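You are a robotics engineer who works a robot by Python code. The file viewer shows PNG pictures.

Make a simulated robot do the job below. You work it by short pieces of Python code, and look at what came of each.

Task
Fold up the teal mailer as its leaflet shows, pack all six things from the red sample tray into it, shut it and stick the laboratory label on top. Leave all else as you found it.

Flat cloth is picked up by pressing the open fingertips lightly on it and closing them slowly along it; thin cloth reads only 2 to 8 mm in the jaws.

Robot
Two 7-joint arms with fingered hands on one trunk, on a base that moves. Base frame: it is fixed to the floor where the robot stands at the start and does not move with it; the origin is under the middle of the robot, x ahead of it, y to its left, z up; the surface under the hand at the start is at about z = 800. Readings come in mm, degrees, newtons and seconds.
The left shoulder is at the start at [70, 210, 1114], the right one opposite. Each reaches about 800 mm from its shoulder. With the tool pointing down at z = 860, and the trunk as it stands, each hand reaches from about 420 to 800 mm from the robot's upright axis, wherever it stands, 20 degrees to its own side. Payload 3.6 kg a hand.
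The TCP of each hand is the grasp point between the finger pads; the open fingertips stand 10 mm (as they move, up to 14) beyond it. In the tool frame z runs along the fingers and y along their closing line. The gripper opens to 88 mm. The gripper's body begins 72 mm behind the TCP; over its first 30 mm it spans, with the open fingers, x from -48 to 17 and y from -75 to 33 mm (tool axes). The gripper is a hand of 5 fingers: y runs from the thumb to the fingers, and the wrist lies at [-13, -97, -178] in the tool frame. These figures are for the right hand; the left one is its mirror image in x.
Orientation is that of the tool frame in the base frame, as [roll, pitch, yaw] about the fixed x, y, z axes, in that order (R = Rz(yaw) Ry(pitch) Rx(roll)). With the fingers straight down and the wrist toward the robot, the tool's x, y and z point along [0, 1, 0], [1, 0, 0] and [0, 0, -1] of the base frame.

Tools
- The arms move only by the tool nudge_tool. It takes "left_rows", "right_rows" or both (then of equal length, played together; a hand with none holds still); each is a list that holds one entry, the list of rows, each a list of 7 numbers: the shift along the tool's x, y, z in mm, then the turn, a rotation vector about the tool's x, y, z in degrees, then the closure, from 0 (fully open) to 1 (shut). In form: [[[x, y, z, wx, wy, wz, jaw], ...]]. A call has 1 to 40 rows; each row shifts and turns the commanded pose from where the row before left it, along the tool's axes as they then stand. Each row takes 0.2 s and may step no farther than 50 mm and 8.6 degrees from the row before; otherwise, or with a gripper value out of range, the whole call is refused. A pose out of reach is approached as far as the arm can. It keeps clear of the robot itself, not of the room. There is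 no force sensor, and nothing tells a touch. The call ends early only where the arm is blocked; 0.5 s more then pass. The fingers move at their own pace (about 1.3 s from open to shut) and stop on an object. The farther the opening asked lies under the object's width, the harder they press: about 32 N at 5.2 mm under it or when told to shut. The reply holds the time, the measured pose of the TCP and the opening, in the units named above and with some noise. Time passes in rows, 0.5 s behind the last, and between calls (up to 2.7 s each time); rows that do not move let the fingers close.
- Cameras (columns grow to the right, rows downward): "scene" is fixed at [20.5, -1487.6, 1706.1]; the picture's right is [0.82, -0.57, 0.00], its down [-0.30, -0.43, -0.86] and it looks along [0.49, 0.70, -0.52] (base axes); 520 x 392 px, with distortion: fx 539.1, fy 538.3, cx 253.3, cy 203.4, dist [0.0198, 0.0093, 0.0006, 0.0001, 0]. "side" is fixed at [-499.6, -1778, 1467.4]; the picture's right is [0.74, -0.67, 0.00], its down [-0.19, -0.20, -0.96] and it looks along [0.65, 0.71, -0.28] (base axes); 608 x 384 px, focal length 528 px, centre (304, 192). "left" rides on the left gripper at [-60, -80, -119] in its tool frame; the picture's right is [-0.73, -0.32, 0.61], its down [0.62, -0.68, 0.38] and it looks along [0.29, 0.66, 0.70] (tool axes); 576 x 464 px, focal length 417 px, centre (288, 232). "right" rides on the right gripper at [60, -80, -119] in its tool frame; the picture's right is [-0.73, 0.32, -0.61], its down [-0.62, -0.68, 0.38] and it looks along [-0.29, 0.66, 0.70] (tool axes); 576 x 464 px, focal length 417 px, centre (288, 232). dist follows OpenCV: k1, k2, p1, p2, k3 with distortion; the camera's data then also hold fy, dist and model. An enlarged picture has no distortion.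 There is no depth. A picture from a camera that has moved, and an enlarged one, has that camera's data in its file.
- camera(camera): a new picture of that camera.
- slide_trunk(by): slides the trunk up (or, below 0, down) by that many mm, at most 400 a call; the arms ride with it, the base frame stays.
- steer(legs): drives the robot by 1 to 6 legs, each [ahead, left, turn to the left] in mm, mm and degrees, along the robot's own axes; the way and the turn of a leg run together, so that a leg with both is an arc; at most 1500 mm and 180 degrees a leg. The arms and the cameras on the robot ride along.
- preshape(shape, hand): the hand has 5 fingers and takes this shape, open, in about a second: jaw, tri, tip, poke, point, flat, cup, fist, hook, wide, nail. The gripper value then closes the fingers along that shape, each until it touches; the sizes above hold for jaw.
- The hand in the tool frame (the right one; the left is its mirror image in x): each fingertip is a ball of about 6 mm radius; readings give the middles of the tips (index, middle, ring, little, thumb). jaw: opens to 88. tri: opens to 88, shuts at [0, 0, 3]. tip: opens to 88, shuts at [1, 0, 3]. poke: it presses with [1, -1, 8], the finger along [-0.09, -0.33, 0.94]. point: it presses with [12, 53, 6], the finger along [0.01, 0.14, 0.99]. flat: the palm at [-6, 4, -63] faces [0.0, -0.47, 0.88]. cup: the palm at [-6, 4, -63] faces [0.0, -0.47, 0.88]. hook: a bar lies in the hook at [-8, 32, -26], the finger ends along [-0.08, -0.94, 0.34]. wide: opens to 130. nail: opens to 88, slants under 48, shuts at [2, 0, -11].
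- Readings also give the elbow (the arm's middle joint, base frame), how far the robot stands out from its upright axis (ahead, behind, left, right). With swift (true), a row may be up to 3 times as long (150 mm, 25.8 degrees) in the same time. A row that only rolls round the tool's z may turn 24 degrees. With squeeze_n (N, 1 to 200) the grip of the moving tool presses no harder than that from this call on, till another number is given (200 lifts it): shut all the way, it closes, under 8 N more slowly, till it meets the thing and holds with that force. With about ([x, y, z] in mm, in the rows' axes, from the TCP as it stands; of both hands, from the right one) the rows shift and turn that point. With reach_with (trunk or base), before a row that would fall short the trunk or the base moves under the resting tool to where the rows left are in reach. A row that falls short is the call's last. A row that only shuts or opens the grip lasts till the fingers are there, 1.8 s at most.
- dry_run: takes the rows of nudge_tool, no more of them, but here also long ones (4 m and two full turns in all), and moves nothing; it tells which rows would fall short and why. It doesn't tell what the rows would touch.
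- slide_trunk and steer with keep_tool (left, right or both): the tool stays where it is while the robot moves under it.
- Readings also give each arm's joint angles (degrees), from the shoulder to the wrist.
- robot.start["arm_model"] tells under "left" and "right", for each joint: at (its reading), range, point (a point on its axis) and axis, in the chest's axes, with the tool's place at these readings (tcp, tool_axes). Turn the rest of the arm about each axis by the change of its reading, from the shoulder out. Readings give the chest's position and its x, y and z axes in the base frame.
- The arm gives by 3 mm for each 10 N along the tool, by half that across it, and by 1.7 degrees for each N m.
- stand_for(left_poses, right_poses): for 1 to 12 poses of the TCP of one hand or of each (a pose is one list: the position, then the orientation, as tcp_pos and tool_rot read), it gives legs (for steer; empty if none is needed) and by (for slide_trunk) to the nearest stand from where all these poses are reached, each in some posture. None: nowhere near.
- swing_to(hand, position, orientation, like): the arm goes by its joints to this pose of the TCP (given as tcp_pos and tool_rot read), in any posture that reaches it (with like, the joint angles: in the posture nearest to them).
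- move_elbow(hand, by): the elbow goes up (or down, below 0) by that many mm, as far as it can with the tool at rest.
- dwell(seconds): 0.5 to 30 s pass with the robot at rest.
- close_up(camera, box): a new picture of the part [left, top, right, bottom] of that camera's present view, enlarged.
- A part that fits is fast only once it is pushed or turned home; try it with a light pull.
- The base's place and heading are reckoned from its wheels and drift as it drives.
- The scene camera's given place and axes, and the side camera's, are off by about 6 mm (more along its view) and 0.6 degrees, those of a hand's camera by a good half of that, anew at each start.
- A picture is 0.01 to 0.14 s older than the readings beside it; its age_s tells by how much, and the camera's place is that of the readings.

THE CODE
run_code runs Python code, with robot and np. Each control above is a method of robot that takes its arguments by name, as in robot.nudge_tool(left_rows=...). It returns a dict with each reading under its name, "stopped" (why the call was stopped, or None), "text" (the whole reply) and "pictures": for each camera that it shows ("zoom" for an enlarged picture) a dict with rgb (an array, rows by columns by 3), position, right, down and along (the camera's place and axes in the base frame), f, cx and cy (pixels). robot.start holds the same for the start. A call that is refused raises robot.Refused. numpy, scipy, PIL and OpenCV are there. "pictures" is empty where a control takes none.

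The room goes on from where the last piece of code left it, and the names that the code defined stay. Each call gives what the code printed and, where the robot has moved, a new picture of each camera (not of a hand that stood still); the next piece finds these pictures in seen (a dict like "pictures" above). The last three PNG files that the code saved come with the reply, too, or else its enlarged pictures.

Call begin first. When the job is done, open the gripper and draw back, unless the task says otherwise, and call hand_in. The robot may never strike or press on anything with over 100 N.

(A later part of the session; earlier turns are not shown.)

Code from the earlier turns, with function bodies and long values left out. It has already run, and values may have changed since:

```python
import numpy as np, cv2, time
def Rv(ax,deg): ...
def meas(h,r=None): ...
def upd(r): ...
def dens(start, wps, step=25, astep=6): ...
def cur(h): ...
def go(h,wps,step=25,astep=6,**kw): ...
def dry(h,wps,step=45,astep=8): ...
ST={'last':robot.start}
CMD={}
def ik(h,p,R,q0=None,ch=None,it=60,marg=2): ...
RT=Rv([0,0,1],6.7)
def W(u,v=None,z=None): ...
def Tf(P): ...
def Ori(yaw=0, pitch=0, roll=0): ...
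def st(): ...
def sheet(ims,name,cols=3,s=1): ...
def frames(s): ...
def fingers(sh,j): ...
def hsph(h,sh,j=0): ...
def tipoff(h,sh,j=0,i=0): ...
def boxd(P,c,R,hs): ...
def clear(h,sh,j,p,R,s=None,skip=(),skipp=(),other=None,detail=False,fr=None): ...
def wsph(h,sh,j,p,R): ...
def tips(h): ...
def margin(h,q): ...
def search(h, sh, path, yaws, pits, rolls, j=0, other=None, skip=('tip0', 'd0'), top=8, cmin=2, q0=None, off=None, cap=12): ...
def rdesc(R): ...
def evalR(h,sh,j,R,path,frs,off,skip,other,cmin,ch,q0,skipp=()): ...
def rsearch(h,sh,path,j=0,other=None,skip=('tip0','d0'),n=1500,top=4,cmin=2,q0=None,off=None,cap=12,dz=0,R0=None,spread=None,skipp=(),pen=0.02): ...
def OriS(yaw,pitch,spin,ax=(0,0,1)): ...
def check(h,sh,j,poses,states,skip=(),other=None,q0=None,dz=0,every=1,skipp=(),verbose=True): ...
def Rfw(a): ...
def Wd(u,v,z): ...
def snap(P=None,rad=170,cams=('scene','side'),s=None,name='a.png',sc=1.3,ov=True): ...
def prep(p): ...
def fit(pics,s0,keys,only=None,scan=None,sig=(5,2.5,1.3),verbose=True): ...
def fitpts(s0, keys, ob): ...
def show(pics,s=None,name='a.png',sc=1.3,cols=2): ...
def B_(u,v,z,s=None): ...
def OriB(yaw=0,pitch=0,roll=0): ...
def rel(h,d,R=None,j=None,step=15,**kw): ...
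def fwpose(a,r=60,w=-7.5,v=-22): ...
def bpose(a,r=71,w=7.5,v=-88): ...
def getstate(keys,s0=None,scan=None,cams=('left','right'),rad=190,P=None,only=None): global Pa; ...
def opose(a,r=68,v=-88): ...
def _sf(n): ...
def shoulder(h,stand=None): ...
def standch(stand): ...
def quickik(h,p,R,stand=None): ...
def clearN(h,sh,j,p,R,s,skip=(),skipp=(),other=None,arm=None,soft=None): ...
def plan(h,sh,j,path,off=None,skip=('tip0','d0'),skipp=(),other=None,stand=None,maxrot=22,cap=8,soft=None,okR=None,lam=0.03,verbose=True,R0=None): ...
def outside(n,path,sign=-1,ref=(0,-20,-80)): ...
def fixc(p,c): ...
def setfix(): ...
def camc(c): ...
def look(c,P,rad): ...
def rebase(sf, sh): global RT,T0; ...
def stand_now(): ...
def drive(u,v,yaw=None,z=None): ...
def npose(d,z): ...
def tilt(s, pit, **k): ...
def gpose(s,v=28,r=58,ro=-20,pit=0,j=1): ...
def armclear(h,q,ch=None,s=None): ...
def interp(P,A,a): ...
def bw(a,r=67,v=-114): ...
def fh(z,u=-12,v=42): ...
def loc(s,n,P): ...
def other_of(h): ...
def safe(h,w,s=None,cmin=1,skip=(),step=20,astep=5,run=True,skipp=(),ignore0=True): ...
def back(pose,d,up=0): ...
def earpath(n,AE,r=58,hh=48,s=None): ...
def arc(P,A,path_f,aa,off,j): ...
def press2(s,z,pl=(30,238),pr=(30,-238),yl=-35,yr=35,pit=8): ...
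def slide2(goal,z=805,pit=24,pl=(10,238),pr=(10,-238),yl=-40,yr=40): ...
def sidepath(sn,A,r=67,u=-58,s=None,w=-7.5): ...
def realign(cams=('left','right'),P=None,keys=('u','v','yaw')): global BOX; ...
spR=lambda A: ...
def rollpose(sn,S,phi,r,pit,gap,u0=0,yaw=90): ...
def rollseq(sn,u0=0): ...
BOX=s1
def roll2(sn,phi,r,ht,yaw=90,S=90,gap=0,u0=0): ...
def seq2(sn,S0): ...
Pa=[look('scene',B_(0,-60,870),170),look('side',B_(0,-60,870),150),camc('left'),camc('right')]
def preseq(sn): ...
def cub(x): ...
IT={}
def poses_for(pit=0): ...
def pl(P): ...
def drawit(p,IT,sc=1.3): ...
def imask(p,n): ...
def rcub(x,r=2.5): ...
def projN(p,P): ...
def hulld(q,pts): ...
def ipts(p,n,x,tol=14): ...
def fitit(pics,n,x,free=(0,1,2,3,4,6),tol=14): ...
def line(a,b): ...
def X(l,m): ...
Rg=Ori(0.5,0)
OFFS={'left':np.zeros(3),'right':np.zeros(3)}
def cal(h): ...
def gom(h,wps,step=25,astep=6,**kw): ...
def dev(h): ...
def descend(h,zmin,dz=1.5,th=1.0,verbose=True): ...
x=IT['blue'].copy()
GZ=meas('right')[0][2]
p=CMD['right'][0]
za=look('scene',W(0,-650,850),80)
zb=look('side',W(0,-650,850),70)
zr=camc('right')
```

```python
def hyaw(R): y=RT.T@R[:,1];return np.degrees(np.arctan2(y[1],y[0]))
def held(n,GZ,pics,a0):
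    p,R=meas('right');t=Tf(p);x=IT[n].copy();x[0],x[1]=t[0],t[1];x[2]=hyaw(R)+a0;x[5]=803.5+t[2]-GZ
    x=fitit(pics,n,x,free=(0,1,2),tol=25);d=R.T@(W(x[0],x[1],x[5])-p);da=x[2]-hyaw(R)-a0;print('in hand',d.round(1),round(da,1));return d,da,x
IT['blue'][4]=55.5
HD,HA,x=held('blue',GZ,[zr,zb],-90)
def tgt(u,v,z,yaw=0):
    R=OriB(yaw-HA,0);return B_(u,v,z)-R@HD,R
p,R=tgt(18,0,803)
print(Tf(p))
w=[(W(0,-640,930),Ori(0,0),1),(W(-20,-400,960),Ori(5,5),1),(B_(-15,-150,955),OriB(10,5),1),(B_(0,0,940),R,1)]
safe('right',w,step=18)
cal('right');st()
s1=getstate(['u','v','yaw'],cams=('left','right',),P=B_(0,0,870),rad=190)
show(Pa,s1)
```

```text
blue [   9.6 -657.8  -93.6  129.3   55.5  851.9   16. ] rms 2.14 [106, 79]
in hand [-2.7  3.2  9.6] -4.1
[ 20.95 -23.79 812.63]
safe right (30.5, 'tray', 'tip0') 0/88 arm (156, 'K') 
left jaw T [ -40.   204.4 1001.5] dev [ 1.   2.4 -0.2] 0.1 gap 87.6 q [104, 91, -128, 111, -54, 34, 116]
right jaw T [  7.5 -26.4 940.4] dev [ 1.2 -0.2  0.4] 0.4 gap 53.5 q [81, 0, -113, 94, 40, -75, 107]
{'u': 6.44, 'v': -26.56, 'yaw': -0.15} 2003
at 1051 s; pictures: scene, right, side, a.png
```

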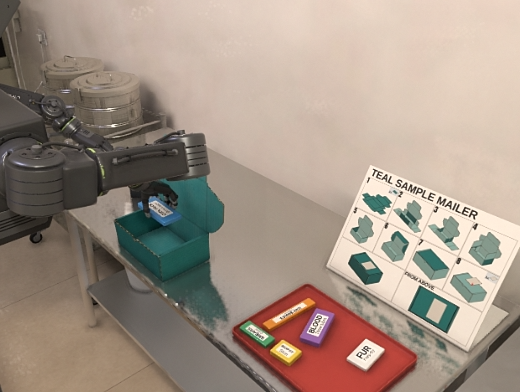

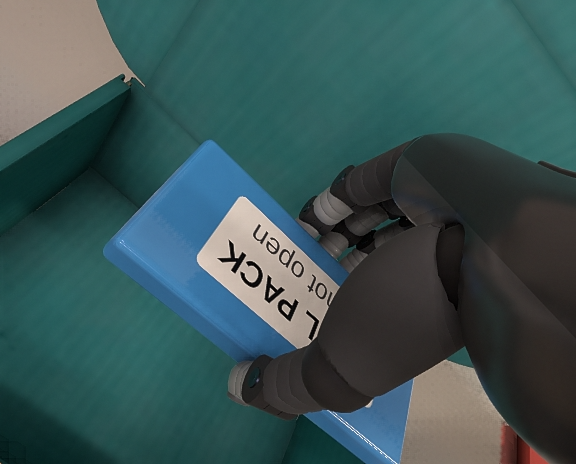

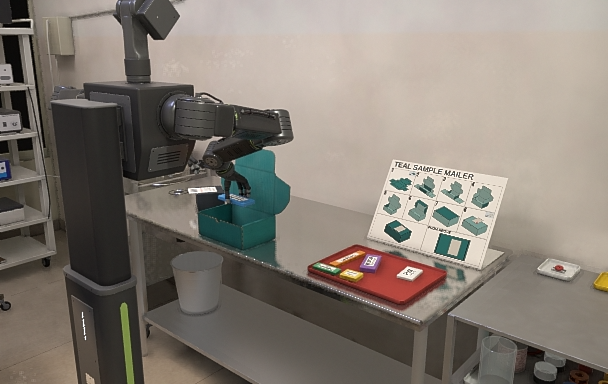

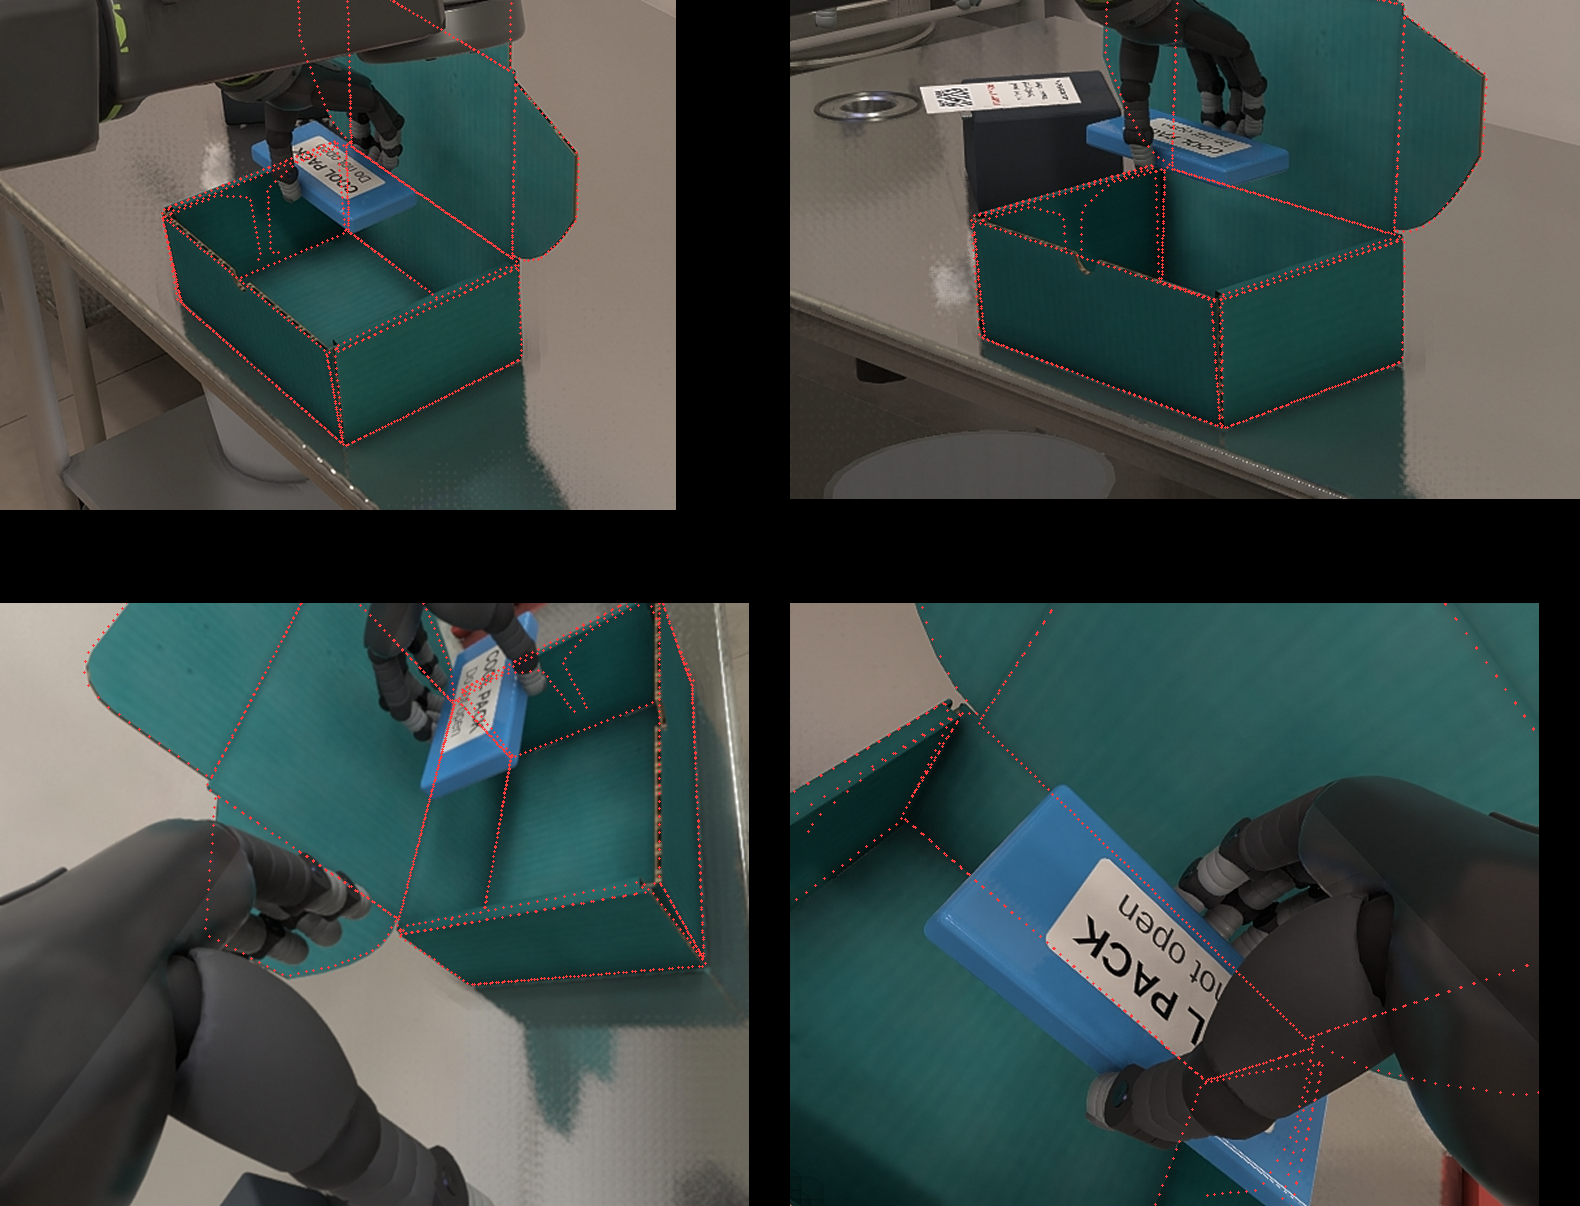

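```python
BOX.update(s1)
def put(n,u,v,zf,wdt,yaw=0,extra=9,up=950):
    p,R=tgt(u,v,zf,yaw);jo=1-(wdt+extra)/88
    print('clear',clear('right','jaw',round(jo,1),p,R,BOX,detail=True,skipp=('base','table'))[0],dry('right',[(p+[0,0,60],R,1),(p,R,1)]).split('\n')[0])
    gom('right',[(p+[0,0,70],R,None,15),(p+[0,0,14],R,None,10)]);cal('right')
    gom('right',[(p+[0,0,4],R,None)],3);descend('right',p[2]-4,1.5,1.0)
    go('right',[(CMD['right'][0]+[0,0,.8],None,jo)]);upd(robot.dwell(seconds=.5));st()
    q=CMD['right'][0];go('right',[(q+[0,0,22],None,None,5),(np.r_[q[:2],up]+Wd(-15,0,0),None,None,15)])
put('blue',20,0,803,55.5)
Pa=[look('scene',B_(0,0,840),130),camc('left'),camc('right')]
x=IT['blue'].copy();x[:3]=[BOX['u']+20,BOX['v'],-90];x[5]=803;IT['blue']=fitit(Pa,'blue',x,free=(0,1,2),tol=20)
sheet([drawit(p,{'blue':IT['blue']},1.1) for p in Pa],'a.png',3)
```

```text
clear (3.6, 'table', 'tip0') every row is in reach
descend [(np.float64(816.3), np.float64(1.2))]
left jaw T [ -40.1  204.4 1001.5] dev [ 0.9  2.4 -0.2] 0.1 gap 87.6 q [104, 91, -129, 111, -54, 33, 115]
right jaw T [ 23.3 -24.  816.6] dev [-0.4 -0.2  0.8] 0.4 gap 68.3 q [55, -1, -104, 70, 19, -66, 94]
blue [ 23.1 -27.5 -89.1 129.3  55.5 803.   16. ] rms 2.43 [77, 87, 145]
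at 1061 s; pictures: scene, right, side, a.png
```

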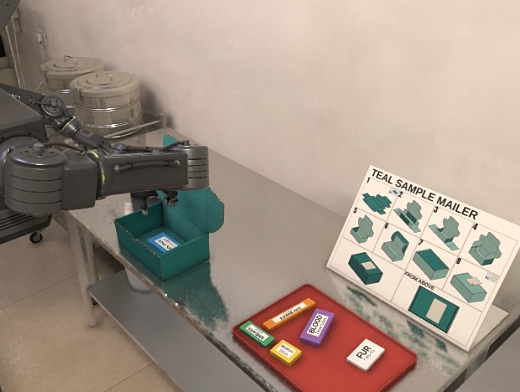

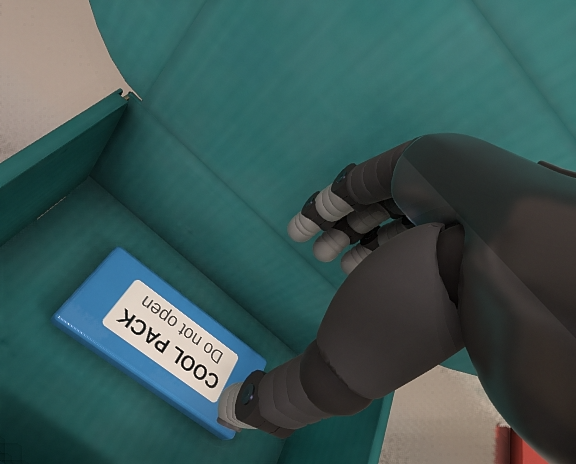

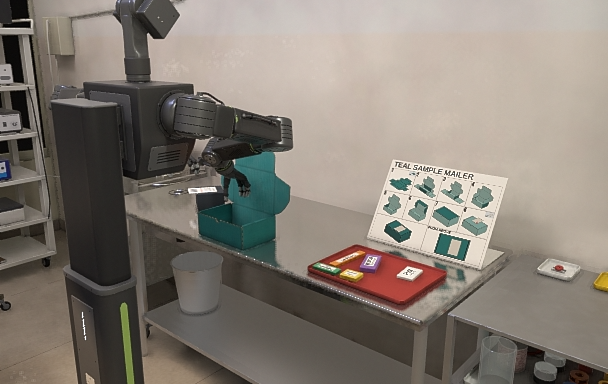

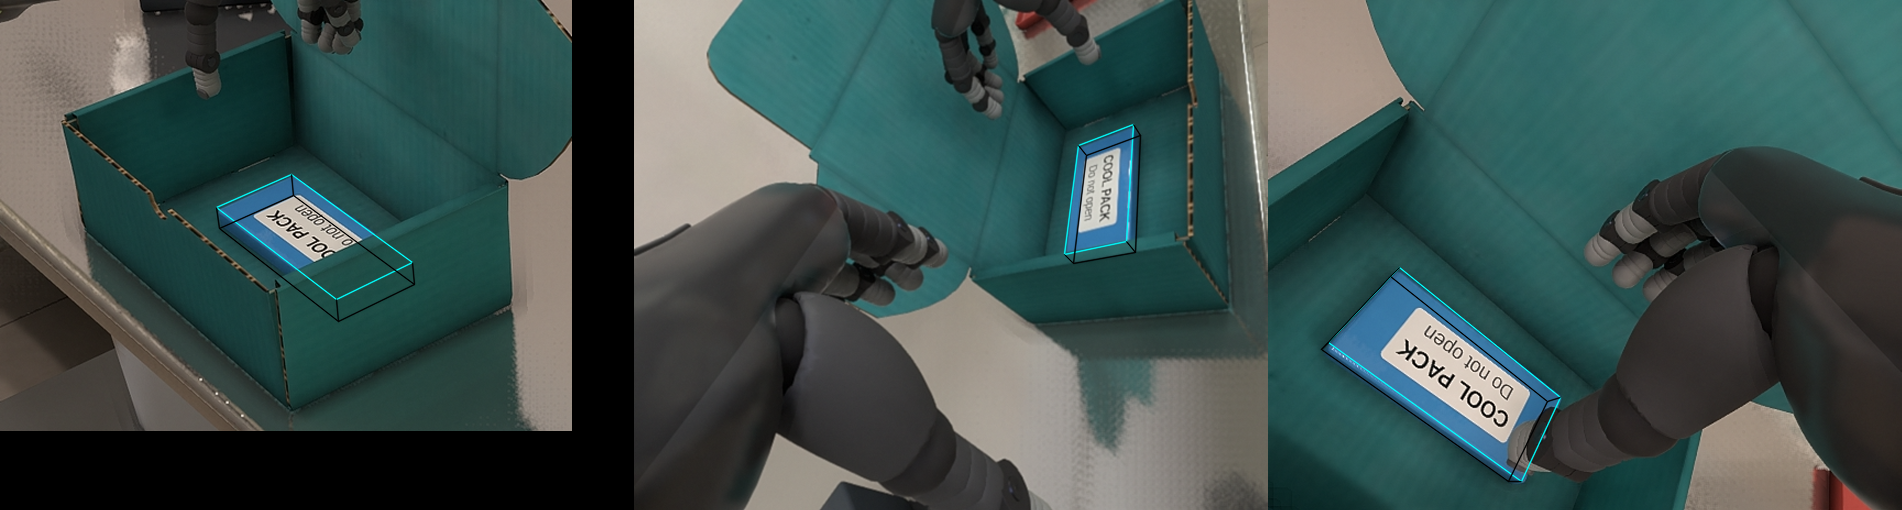

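```python
def gpose(n,yaw,z,xo=-3):
    x=IT[n];R=Ori(yaw,0);return W(x[0],x[1],z)-R@np.array([xo,0,0]),R
for yw in (87,-93):
    p,R=gpose('orange',yw,813)
    w=[(B_(-25,-150,960),OriB(10,5),.5),(W(0,-330,940),Ori(yw/2,5),.5),(p+[0,0,70],R,.5),(p,R,.5)]
    print(yw,dry('right',w)[:300]); 
    q=None
    for x in dens(cur('right'),w,30,8): q,e=ik('right',x[0],x[1],q)
    print(q.round(),round(e,1))
```

```text
87 right hand would fall short: row 3 (row 3: joint 3 at its end (1 is at the shoulder); short by 138.0 mm and 36.0 degrees; the last pose is in reach with the trunk moved by -150.0 mm; with reach_with the robot looks for a place from which the rows are in reach)
right fingertips at the last pose, as n
[  58.   23.  -96.    4.  145.  -76. -124.] 3.9
-93 every row is in reach
right fingertips at the last pose, as now bent (base frame): [[658.0, -758.0, 810.0], [643.0, -760.0, 811.0], [630.0, -760.0, 814.0], [618.0, -759.0, 825.0], [649.0, -681.0, 811.0]]
[  76.   22. -136.   55.   78.  -67.  143.] 0.0
at 1061 s; pictures: scene, side
```

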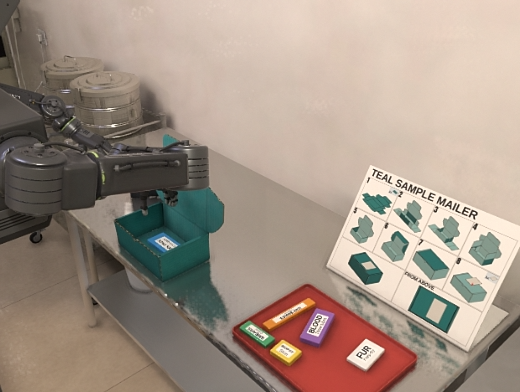

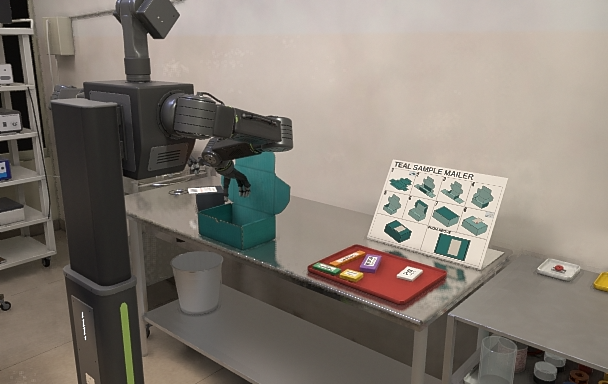

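```python
def hover(n,yw,j,via,xo=-3,z=875):
    p,R=gpose(n,yw,z,xo)
    safe('right',via+[(p,R,j)],step=22);cal('right');st()
    P=[camc('right'),look('scene',W(IT[n][0],IT[n][1],815),90),look('side',W(IT[n][0],IT[n][1],815),80)]
    IT[n]=fitit(P[:1],n,IT[n],free=(0,1,2),tol=18)
    sheet([drawit(p,{n:IT[n]},1.1) for p in P],'a.png',3)
hover('orange',-93,.5,[(B_(-25,-150,960),OriB(10,5),.5),(W(0,-330,950),Ori(-35,5),.5),(W(60,-450,920),Ori(-75,0),.5)])
```

```text
safe right (33.2, 'L', 'f1') 0/66 arm (128, 'DR') 
left jaw T [ -40.   204.1 1001.6] dev [ 0.9  2.1 -0.1] 0.2 gap 87.6 q [104, 91, -129, 111, -53, 33, 115]
right jaw T [  91.6 -463.4  875. ] dev [ 0.2 -0.8  0. ] 0.2 gap 43.7 q [82, 32, -127, 70, 71, -77, 144]
orange [  90.9 -464.    -3.3  151.    26.3  804.    11. ] rms 1.19 [144]
at 1068 s; pictures: scene, right, side
```

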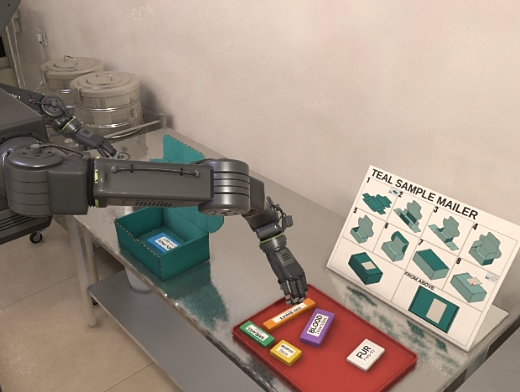

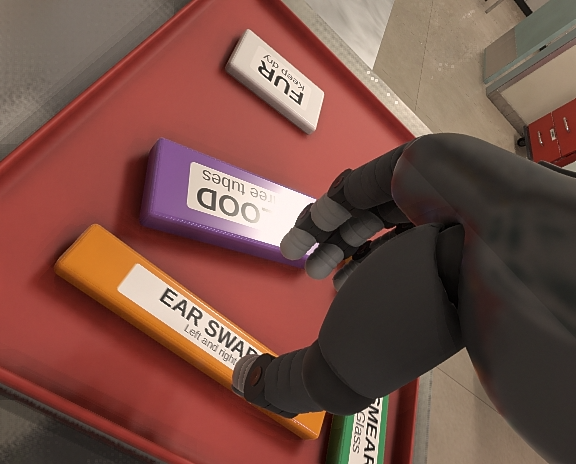

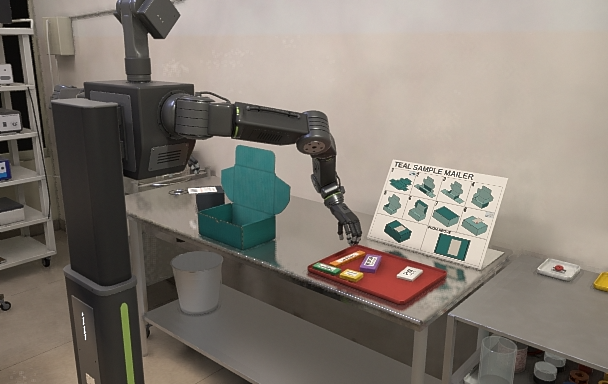

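```python
print(ST['last']['right_fingertips'])
def pick(n,yw,j,xo=-3,zt=810.6,sq=12,lift=55):
    global GZ
    tz=max(t[2] for t in ST['last']['right_fingertips']);z=zt+tz
    p,R=gpose(n,yw,z,xo)
    gom('right',[(p+[0,0,22],R,j,12)]);cal('right')
    gom('right',[(p+[0,0,3],R,j,5),(p,R,j,2)]);print('dev',dev('right').round(1),'tips z',[round(t[2],1) for t in tips('right')])
    e=dev('right')[2]
    if e<-.8: go('right',[(CMD['right'][0]+[0,0,-e*.7],None,None)])
    go('right',[(None,None,1.0)],squeeze_n=sq);upd(robot.dwell(seconds=.6));st();GZ=meas('right')[0][2]
    p=CMD['right'][0];go('right',[(p+[0,0,12],None,None,4),(p+[0,0,lift],None,None,12)]);upd(robot.dwell(seconds=.5));print('gap',ST['last']['right_finger_gap'])
    t=meas('right')[0];P=[camc('right'),look('scene',t,80),look('side',t,70)];return P
P=pick('orange',-93.3,.5)
HD,HA,x=held('orange',GZ,P,90)
sheet([drawit(p,{'orange':x},1.0) for p in P],'a.png',3)
```

```text
[[4.9, 27.8, 2.9], [-9.4, 28.2, 2.4], [-24.2, 29.2, 0.8], [-34.6, 30.5, -10.2], [-0.2, -28.7, 2.4]]
dev [-0.  -1.1  0.1] tips z [np.float64(810.7), np.float64(811.2), np.float64(812.9), np.float64(823.9), np.float64(811.2)]
left jaw T [ -40.3  204.2 1001.6] dev [ 0.7  2.2 -0.1] 0.1 gap 87.6 q [104, 90, -129, 111, -53, 33, 114]
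right jaw T [  93.6 -465.6  814.1] dev [ 0.7 -2.   2.2] 0.4 gap 19.6 q [73, 26, -126, 56, 70, -71, 141]
gap 18.7
orange [  90.8 -461.8  -10.1  151.    26.3  859.2   11. ] rms 2.02 [82, 47]
in hand [-3.  -2.4 10.6] -7.2
at 1075 s; pictures: scene, right, side, a.png
```

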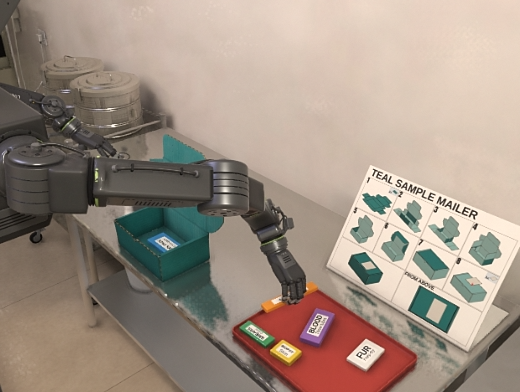

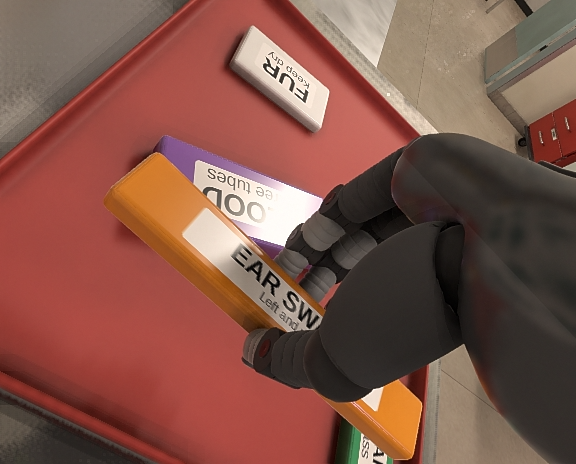

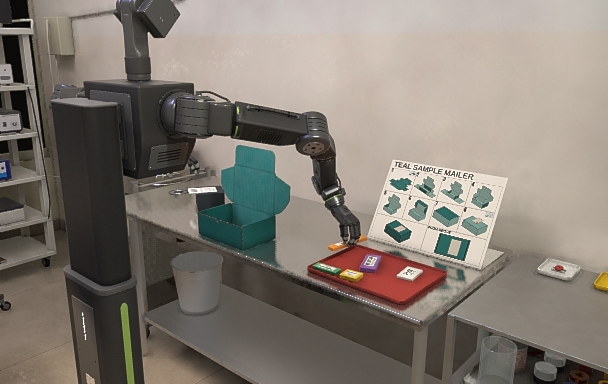

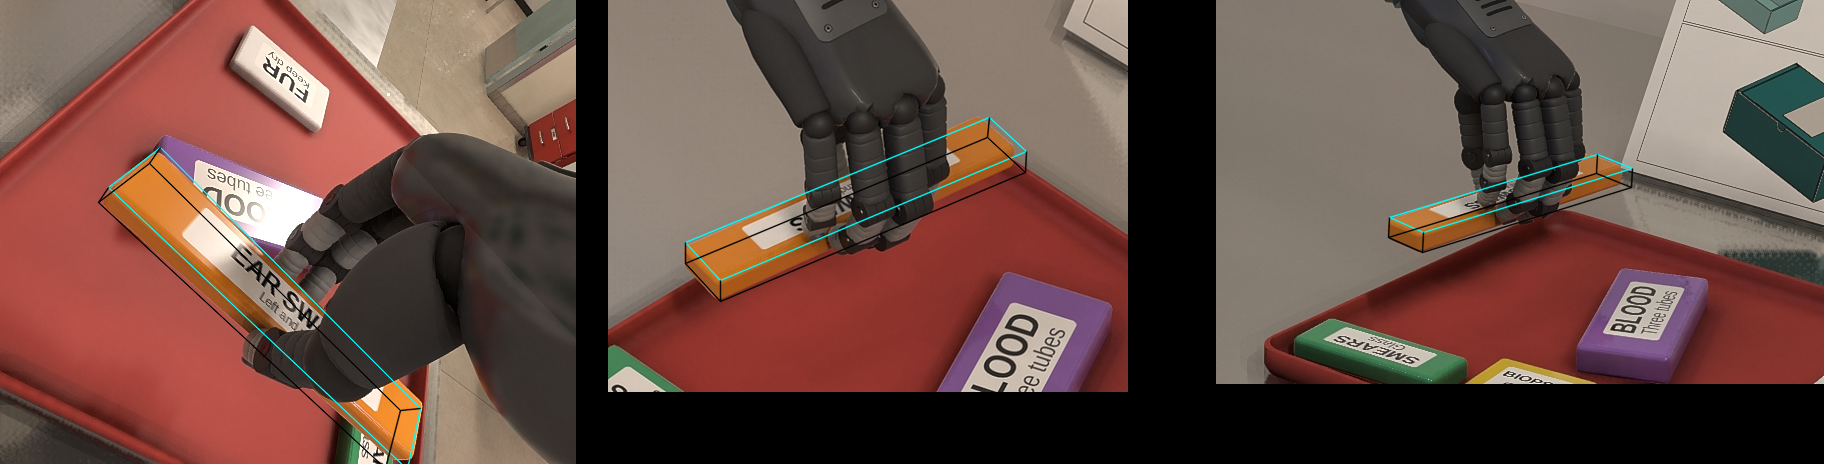

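```python
def put(n,u,v,zf,wdt,yaw=0,extra=9,up=950,after=None):
    p,R=tgt(u,v,zf,yaw);jo=1-(wdt+extra)/88
    print('clear',clear('right','jaw',round(jo,1),p,R,BOX,detail=True,skipp=('base','table'))[0],dry('right',[(p+[0,0,60],R,1),(p,R,1)]).split('\n')[0])
    gom('right',[(np.r_[p[:2],max(p[2]+40,905)],R,None,15),(p+[0,0,22],R,None,10),(p+[0,0,12],R,None,4)]);cal('right')
    gom('right',[(p+[0,0,3],R,None)],3);descend('right',p[2]-1,1.3,2.2)
    go('right',[(None,None,jo)]);upd(robot.dwell(seconds=.5));st()
    if after: after()
    q=CMD['right'][0];go('right',[(q+[0,0,22],None,None,5),(np.r_[q[:2],up-25],None,None,15),(B_(-5,-20,up),None,None,15)])
def chk(n,u,v,a,z):
    global Pa
    Pa=[look('scene',B_(0,0,840),130),camc('left'),camc('right')]
    x=IT[n].copy();x[:3]=[BOX['u']+u,BOX['v']+v,a];x[5]=z;IT[n]=fitit(Pa,n,x,free=(0,1,2),tol=14)
    sheet([drawit(p,{n:IT[n]},1.0) for p in Pa],'a.png',3)
p,R=tgt(-40,0,803)
w=[(W(60,-450,930),Ori(-75,0),1),(W(-10,-330,960),Ori(-35,5),1),(B_(-35,-150,960),OriB(5,3),1),(B_(-20,0,935),R,1)]
safe('right',w,step=18);cal('right')
print(dry('right',[(np.r_[p[:2],905],R,1),(p+[0,0,40],R,1),(p,R,1)])[:300])
IT['orange'][4]=24.5
t=meas('right')[0];P=[camc('right'),camc('left'),look('scene',t,100),look('side',t,90)]
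HD,HA,x=held('orange',GZ,P,90);sheet([drawit(p,{'orange':x},1.0) for p in P],'a.png',2);st()
```

```text
safe right (34.2, 'tray', 'tip0') 0/68 arm (128, 'DR') 
every row is in reach
right fingertips at the last pose, as now bent (base frame): [[492.0, -288.0, 809.0], [495.0, -303.0, 810.0], [497.0, -317.0, 813.0], [497.0, -329.0, 823.0], [460.0, -301.0, 810.0]]
orange [-13.2 -27.1  93.4 151.   24.5 923.5  11. ] rms 2.47 [89, 57, 76, 56]
in hand [-1.3  0.  10.6] -4.0
left jaw T [ -40.1  204.6 1001.4] dev [ 0.9  2.6 -0.3] 0.2 gap 87.6 q [104, 91, -129, 111, -54, 34, 116]
right jaw T [-13.5 -25.8 934.1] dev [ 0.1  0.7 -0.9] 0.3 gap 18.3 q [86, -2, -120, 98, 42, -71, 113]
at 1082 s; pictures: scene, right, side, a.png
```

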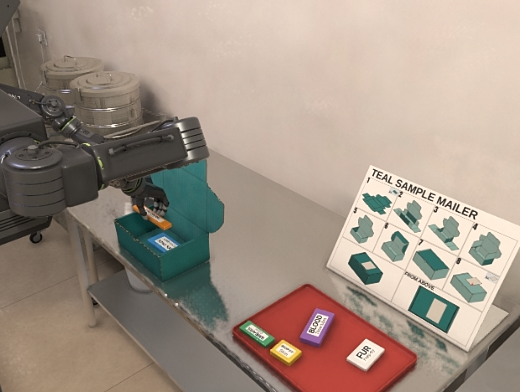

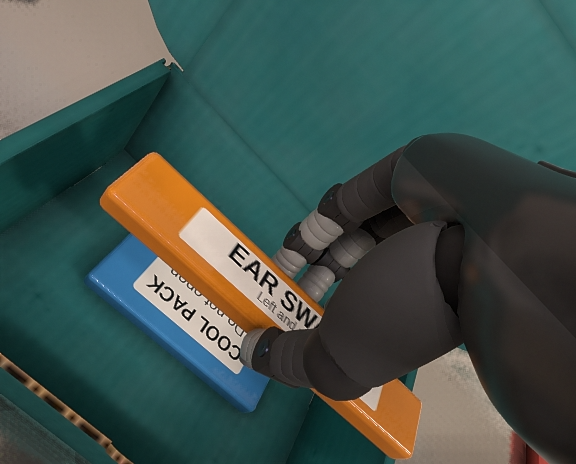

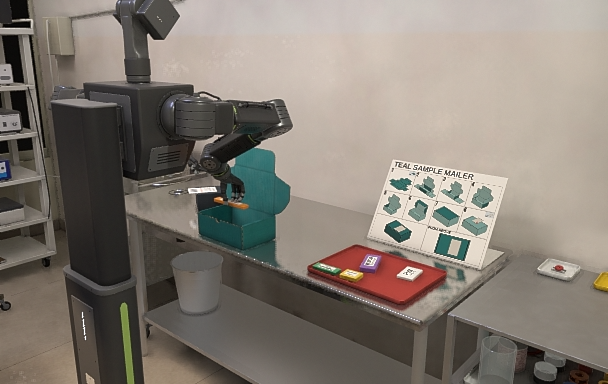

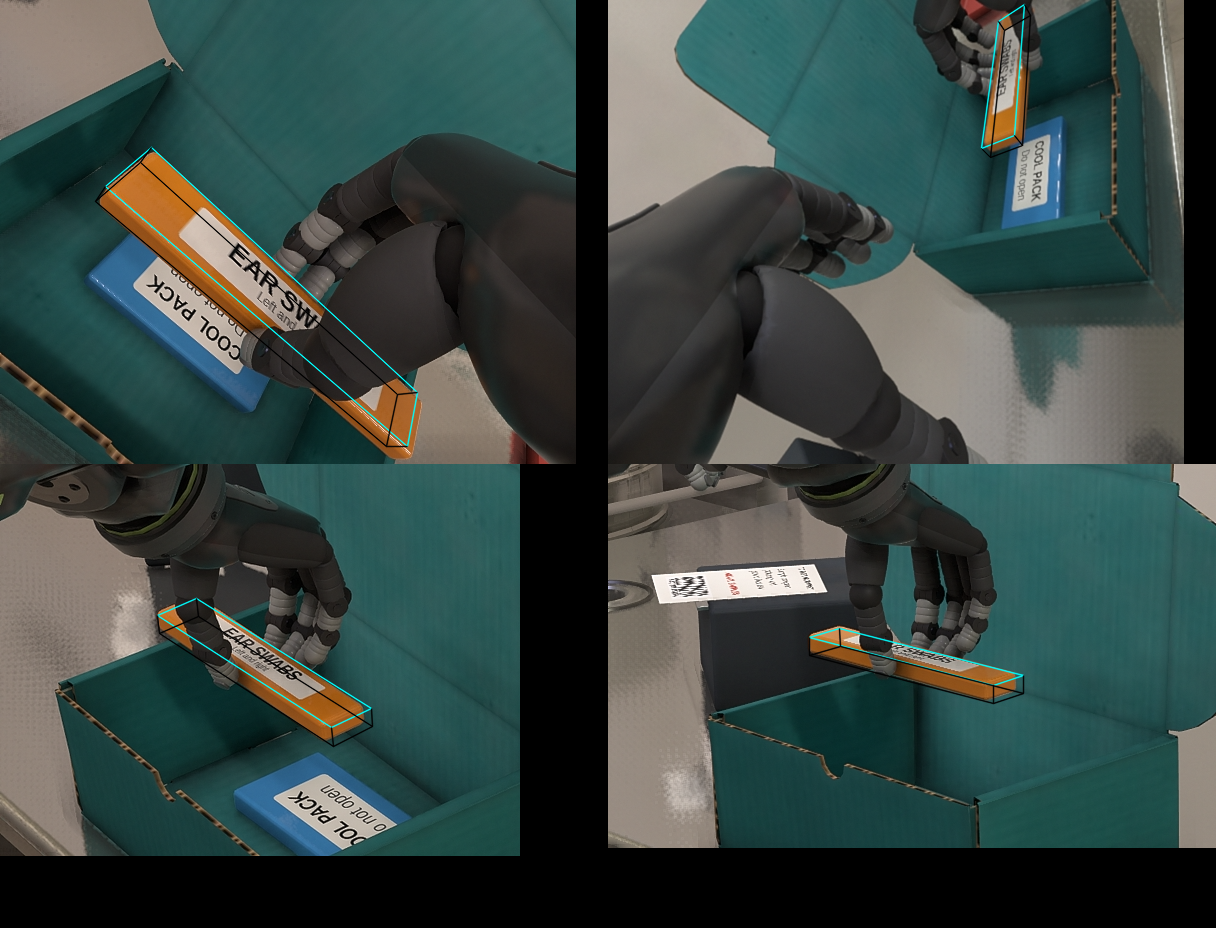

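```python
p,R=tgt(-38,0,803,-1.5)
print('clear',clear('right','jaw',.7,p,R,BOX,detail=True,skipp=('base','table'))[0])
gom('right',[(np.r_[p[:2],905]+Wd(8,0,0),R,None,15),(p+[0,0,40]+Wd(3,0,0),R,None,10),(p+[0,0,22],R,None,5)]);cal('right')
gom('right',[(p+[0,0,3],R,None)],3);print(dev('right').round(1))
gom('right',[(p+[0,0,1.5]+Wd(7,0,0),R,None)],2.5);print(dev('right').round(1))
descend('right',p[2]-.5,1,2.2)
go('right',[(None,None,1-31/88)]);upd(robot.dwell(seconds=.5));st()
q=CMD['right'][0];go('right',[(q+[0,0,22],None,None,4),(np.r_[q[:2],925],None,None,15),(B_(-5,-20,950),None,None,15)])
chk('orange',-31,0,90,803)
IT['blue']=fitit(Pa,'blue',IT['blue']+[10,0,0,0,0,0,0],free=(0,1,2),tol=20)
sheet([drawit(p,{n:IT[n] for n in ('blue','orange')},1.0) for p in Pa],'a.png',3)
```

```text
clear (1.9, 'F', 'f4')
[-0.8 -0.5  1.5]
[-2.4  0.5  2.8]
descend [(np.float64(817.9), np.float64(3.8))]
left jaw T [ -41.7  202.6 1002. ] dev [-0.7  0.7  0.3] 0.2 gap 87.6 q [104, 90, -129, 111, -53, 33, 115]
right jaw T [-25.  -24.6 816.1] dev [ 0.8 -1.   1.2] 0.6 gap 32.6 q [59, -2, -113, 80, 20, -73, 107]
orange [-29.4 -29.   86.1 151.   24.5 803.   11. ] rms 1.64 [46, 81, 116]
blue [ 38.1 -25.6 -88.1 129.3  55.5 803.   16. ] rms 2.06 [77, 84, 160]
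at 1095 s; pictures: scene, right, side, a.png
```

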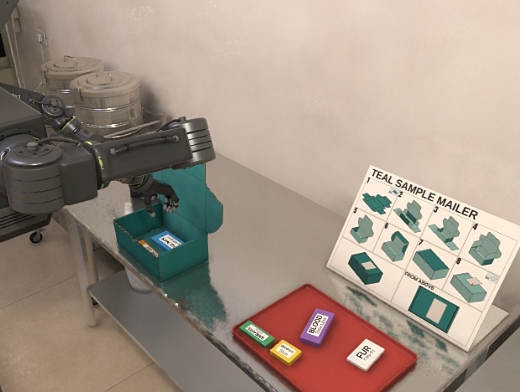

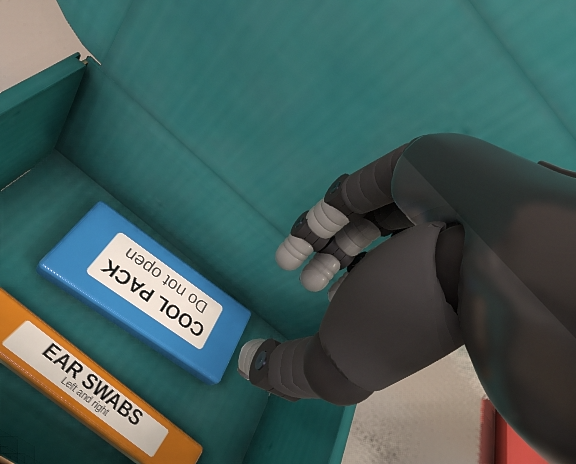

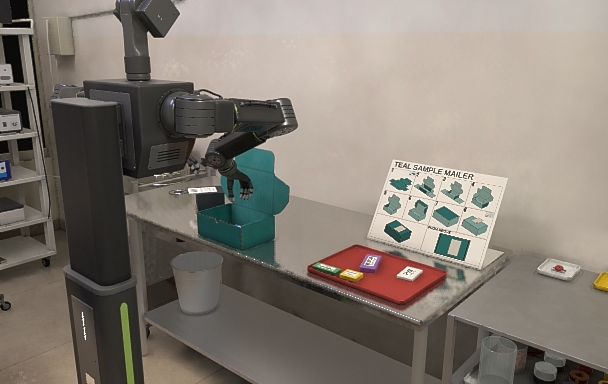

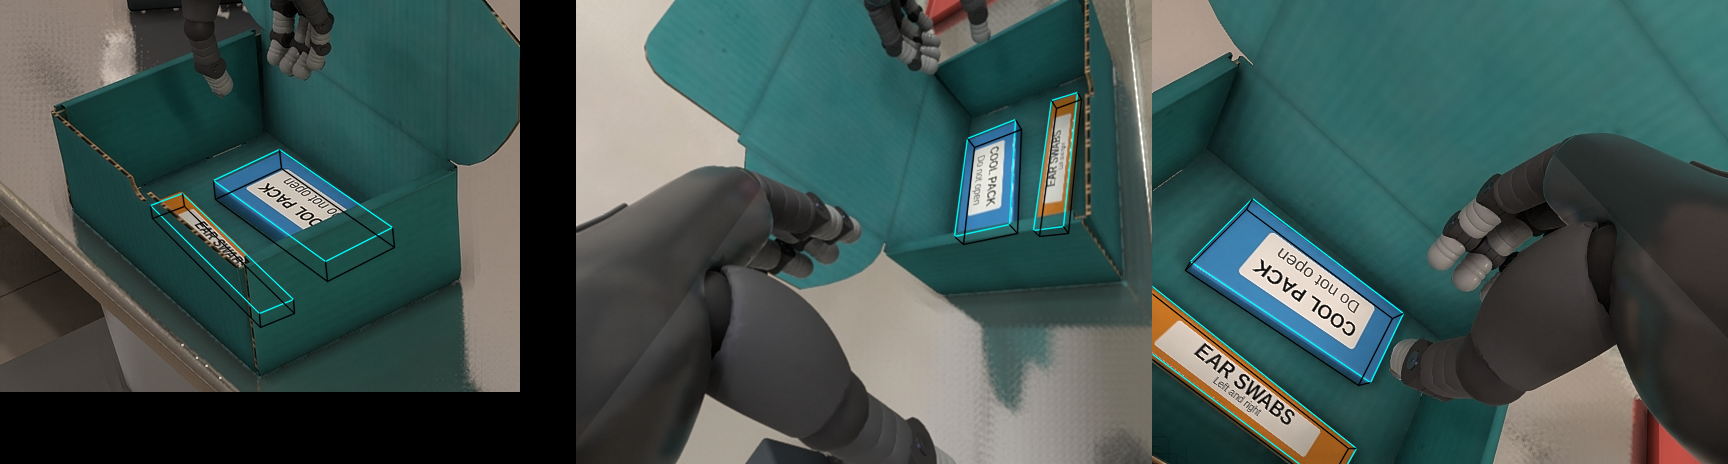

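```python
s1=getstate(['u','v','yaw','F','B'],cams=('left','right',),P=B_(0,0,870),rad=190);BOX.update(s1)
def inbox(n):
    x=IT[n];d=Rv([0,0,1],-BOX['yaw'])@np.array([x[0]-BOX['u'],x[1]-BOX['v'],0]);return np.round([d[0],d[1],x[2]-BOX['yaw']],1)
print(inbox('blue'),inbox('orange'))
def hover(n,yw,j,via,xo=-3,z=875):
    p,R=gpose(n,yw,z,xo)
    safe('right',via+[(p,R,j)],step=22);cal('right');st()
    P=[camc('right'),look('scene',W(IT[n][0],IT[n][1],815),90),look('side',W(IT[n][0],IT[n][1],815),80)]
    IT[n]=fitit(P[:1],n,IT[n],free=(0,1,2),tol=18)
    sheet([drawit(p,{n:IT[n]},1.0) for p in P],'a.png',3)
hover('purple',-67,.27,[(B_(-25,-150,960),OriB(10,5),.27),(W(0,-330,950),Ori(-30,5),.27),(W(70,-500,920),Ori(-60,0),.27)])
```

```text
{'u': 3.58, 'v': -26.35, 'yaw': -0.37, 'F': 85.93, 'B': 86.2} 2322
[ 34.5   1.  -87.7] [-33.   -2.9  86.5]
safe right (36.0, 'tray', 'tip0') 69/70 arm (158, 'K') 
left jaw T [ -40.7  203.9 1000.4] dev [ 0.2  2.  -1.3] 0.1 gap 87.6 q [104, 90, -129, 111, -53, 33, 114]
right jaw T [ 106.1 -539.5  875. ] dev [ 0.1 -1.8  0. ] 0.4 gap 64.6 q [80, 45, -123, 74, 52, -62, 122]
purple [ 107.  -539.6  -66.6   45.3  107.1  804.    17. ] rms 0.45 [62]
at 1102 s; pictures: scene, right, side, a.png
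```

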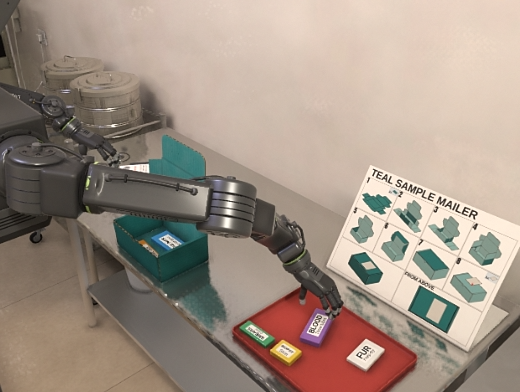

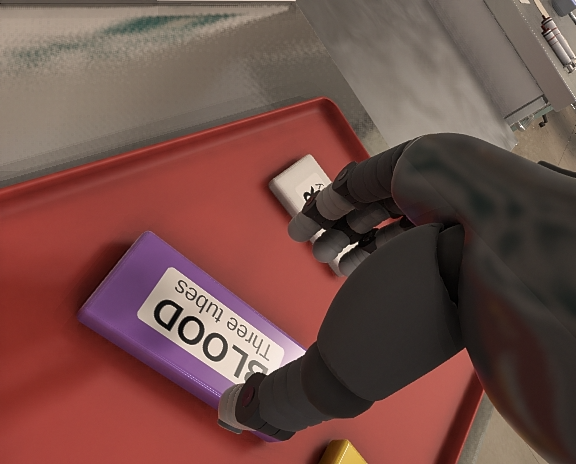

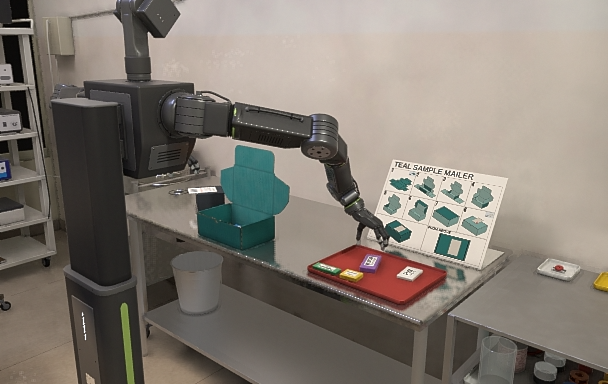

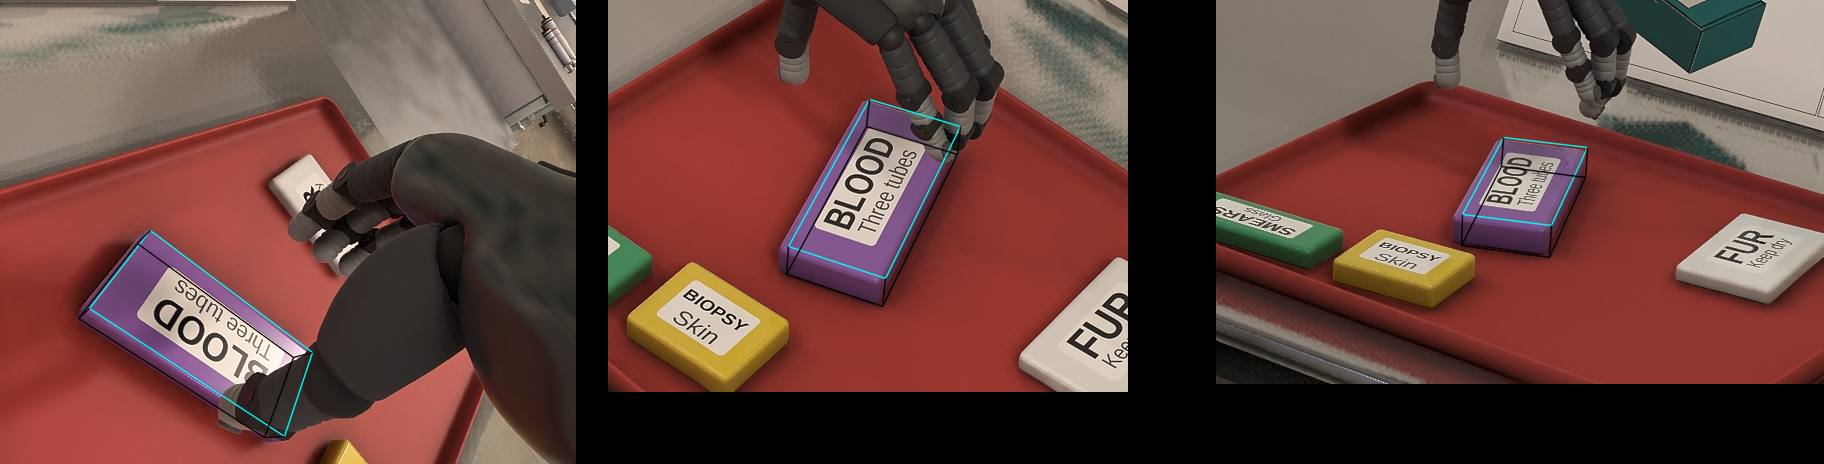

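```python
IT['purple'][:2]=[106,-538.3];IT['purple'][3]=47.5
P=pick('purple',-66.6,.27,zt=811.6)
HD,HA,x=held('purple',GZ,P,0)
sheet([drawit(p,{'purple':x},1.0) for p in P],'b.png',3)
assert 38<ST['last']['right_finger_gap']<52
p,R=tgt(26,0,819)
w=[(W(70,-500,930),Ori(-55,0),1),(W(-10,-330,960),Ori(-25,3),1),(B_(-25,-150,960),OriB(5,3),1),(B_(0,0,935),R,1)]
safe('right',w,step=18);cal('right')
t=meas('right')[0];P=[camc('right'),camc('left'),look('scene',t,100),look('side',t,90)]
HD,HA,x=held('purple',GZ,P,0);sheet([drawit(p,{'purple':x},1.0) for p in P],'a.png',2);st()
for u in (20,24,28,32):
    p,R=tgt(u,0,819);print(u,clear('right','jaw',.4,p,R,BOX,detail=True,skipp=('base','table'))[0])
```

```text
dev [-0.3 -0.8  2. ] tips z [np.float64(814.2), np.float64(814.3), np.float64(816.1), np.float64(828.8), np.float64(813.6)]
left jaw T [ -40.7  203.9 1000.4] dev [ 0.2  2.  -1.3] 0.1 gap 87.6 q [104, 90, -129, 111, -53, 33, 114]
right jaw T [ 108.4 -538.1  816.9] dev [ 1.3 -2.6  2. ] 0.2 gap 40.7 q [71, 39, -121, 62, 51, -56, 122]
gap 40.6
purple [ 106.2 -532.8  -68.9   47.5  107.1  856.9   17. ] rms 2.45 [61, 63, 45]
in hand [-0.3 -4.7 13.4] -2.2
safe right (36.9, 'tray', 'tip0') 0/74 arm (153, 'K') 
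purple [ -0.9 -28.9   1.4  47.5 107.1 921.6  17. ] rms 2.33 [105, 48, 48, 55]
in hand [-2.4 -2.4 13.4] -0.8
left jaw T [ -40.7  204.6 1000.1] dev [ 0.2  2.7 -1.6] 0.2 gap 87.6 q [104, 91, -129, 111, -54, 33, 115]
right jaw T [  1.4 -26.4 935. ] dev [-2.2 -0.1  0. ] 0.3 gap 40.6 q [82, -1, -115, 94, 41, -75, 111]
20 (4.6, 'B', 'f1')
24 (0.6, 'B', 'f1')
28 (-3.4, 'B', 'f1')
32 (-7.4, 'B', 'f1')
at 1117 s; pictures: scene, right, side, b.png, a.png
```

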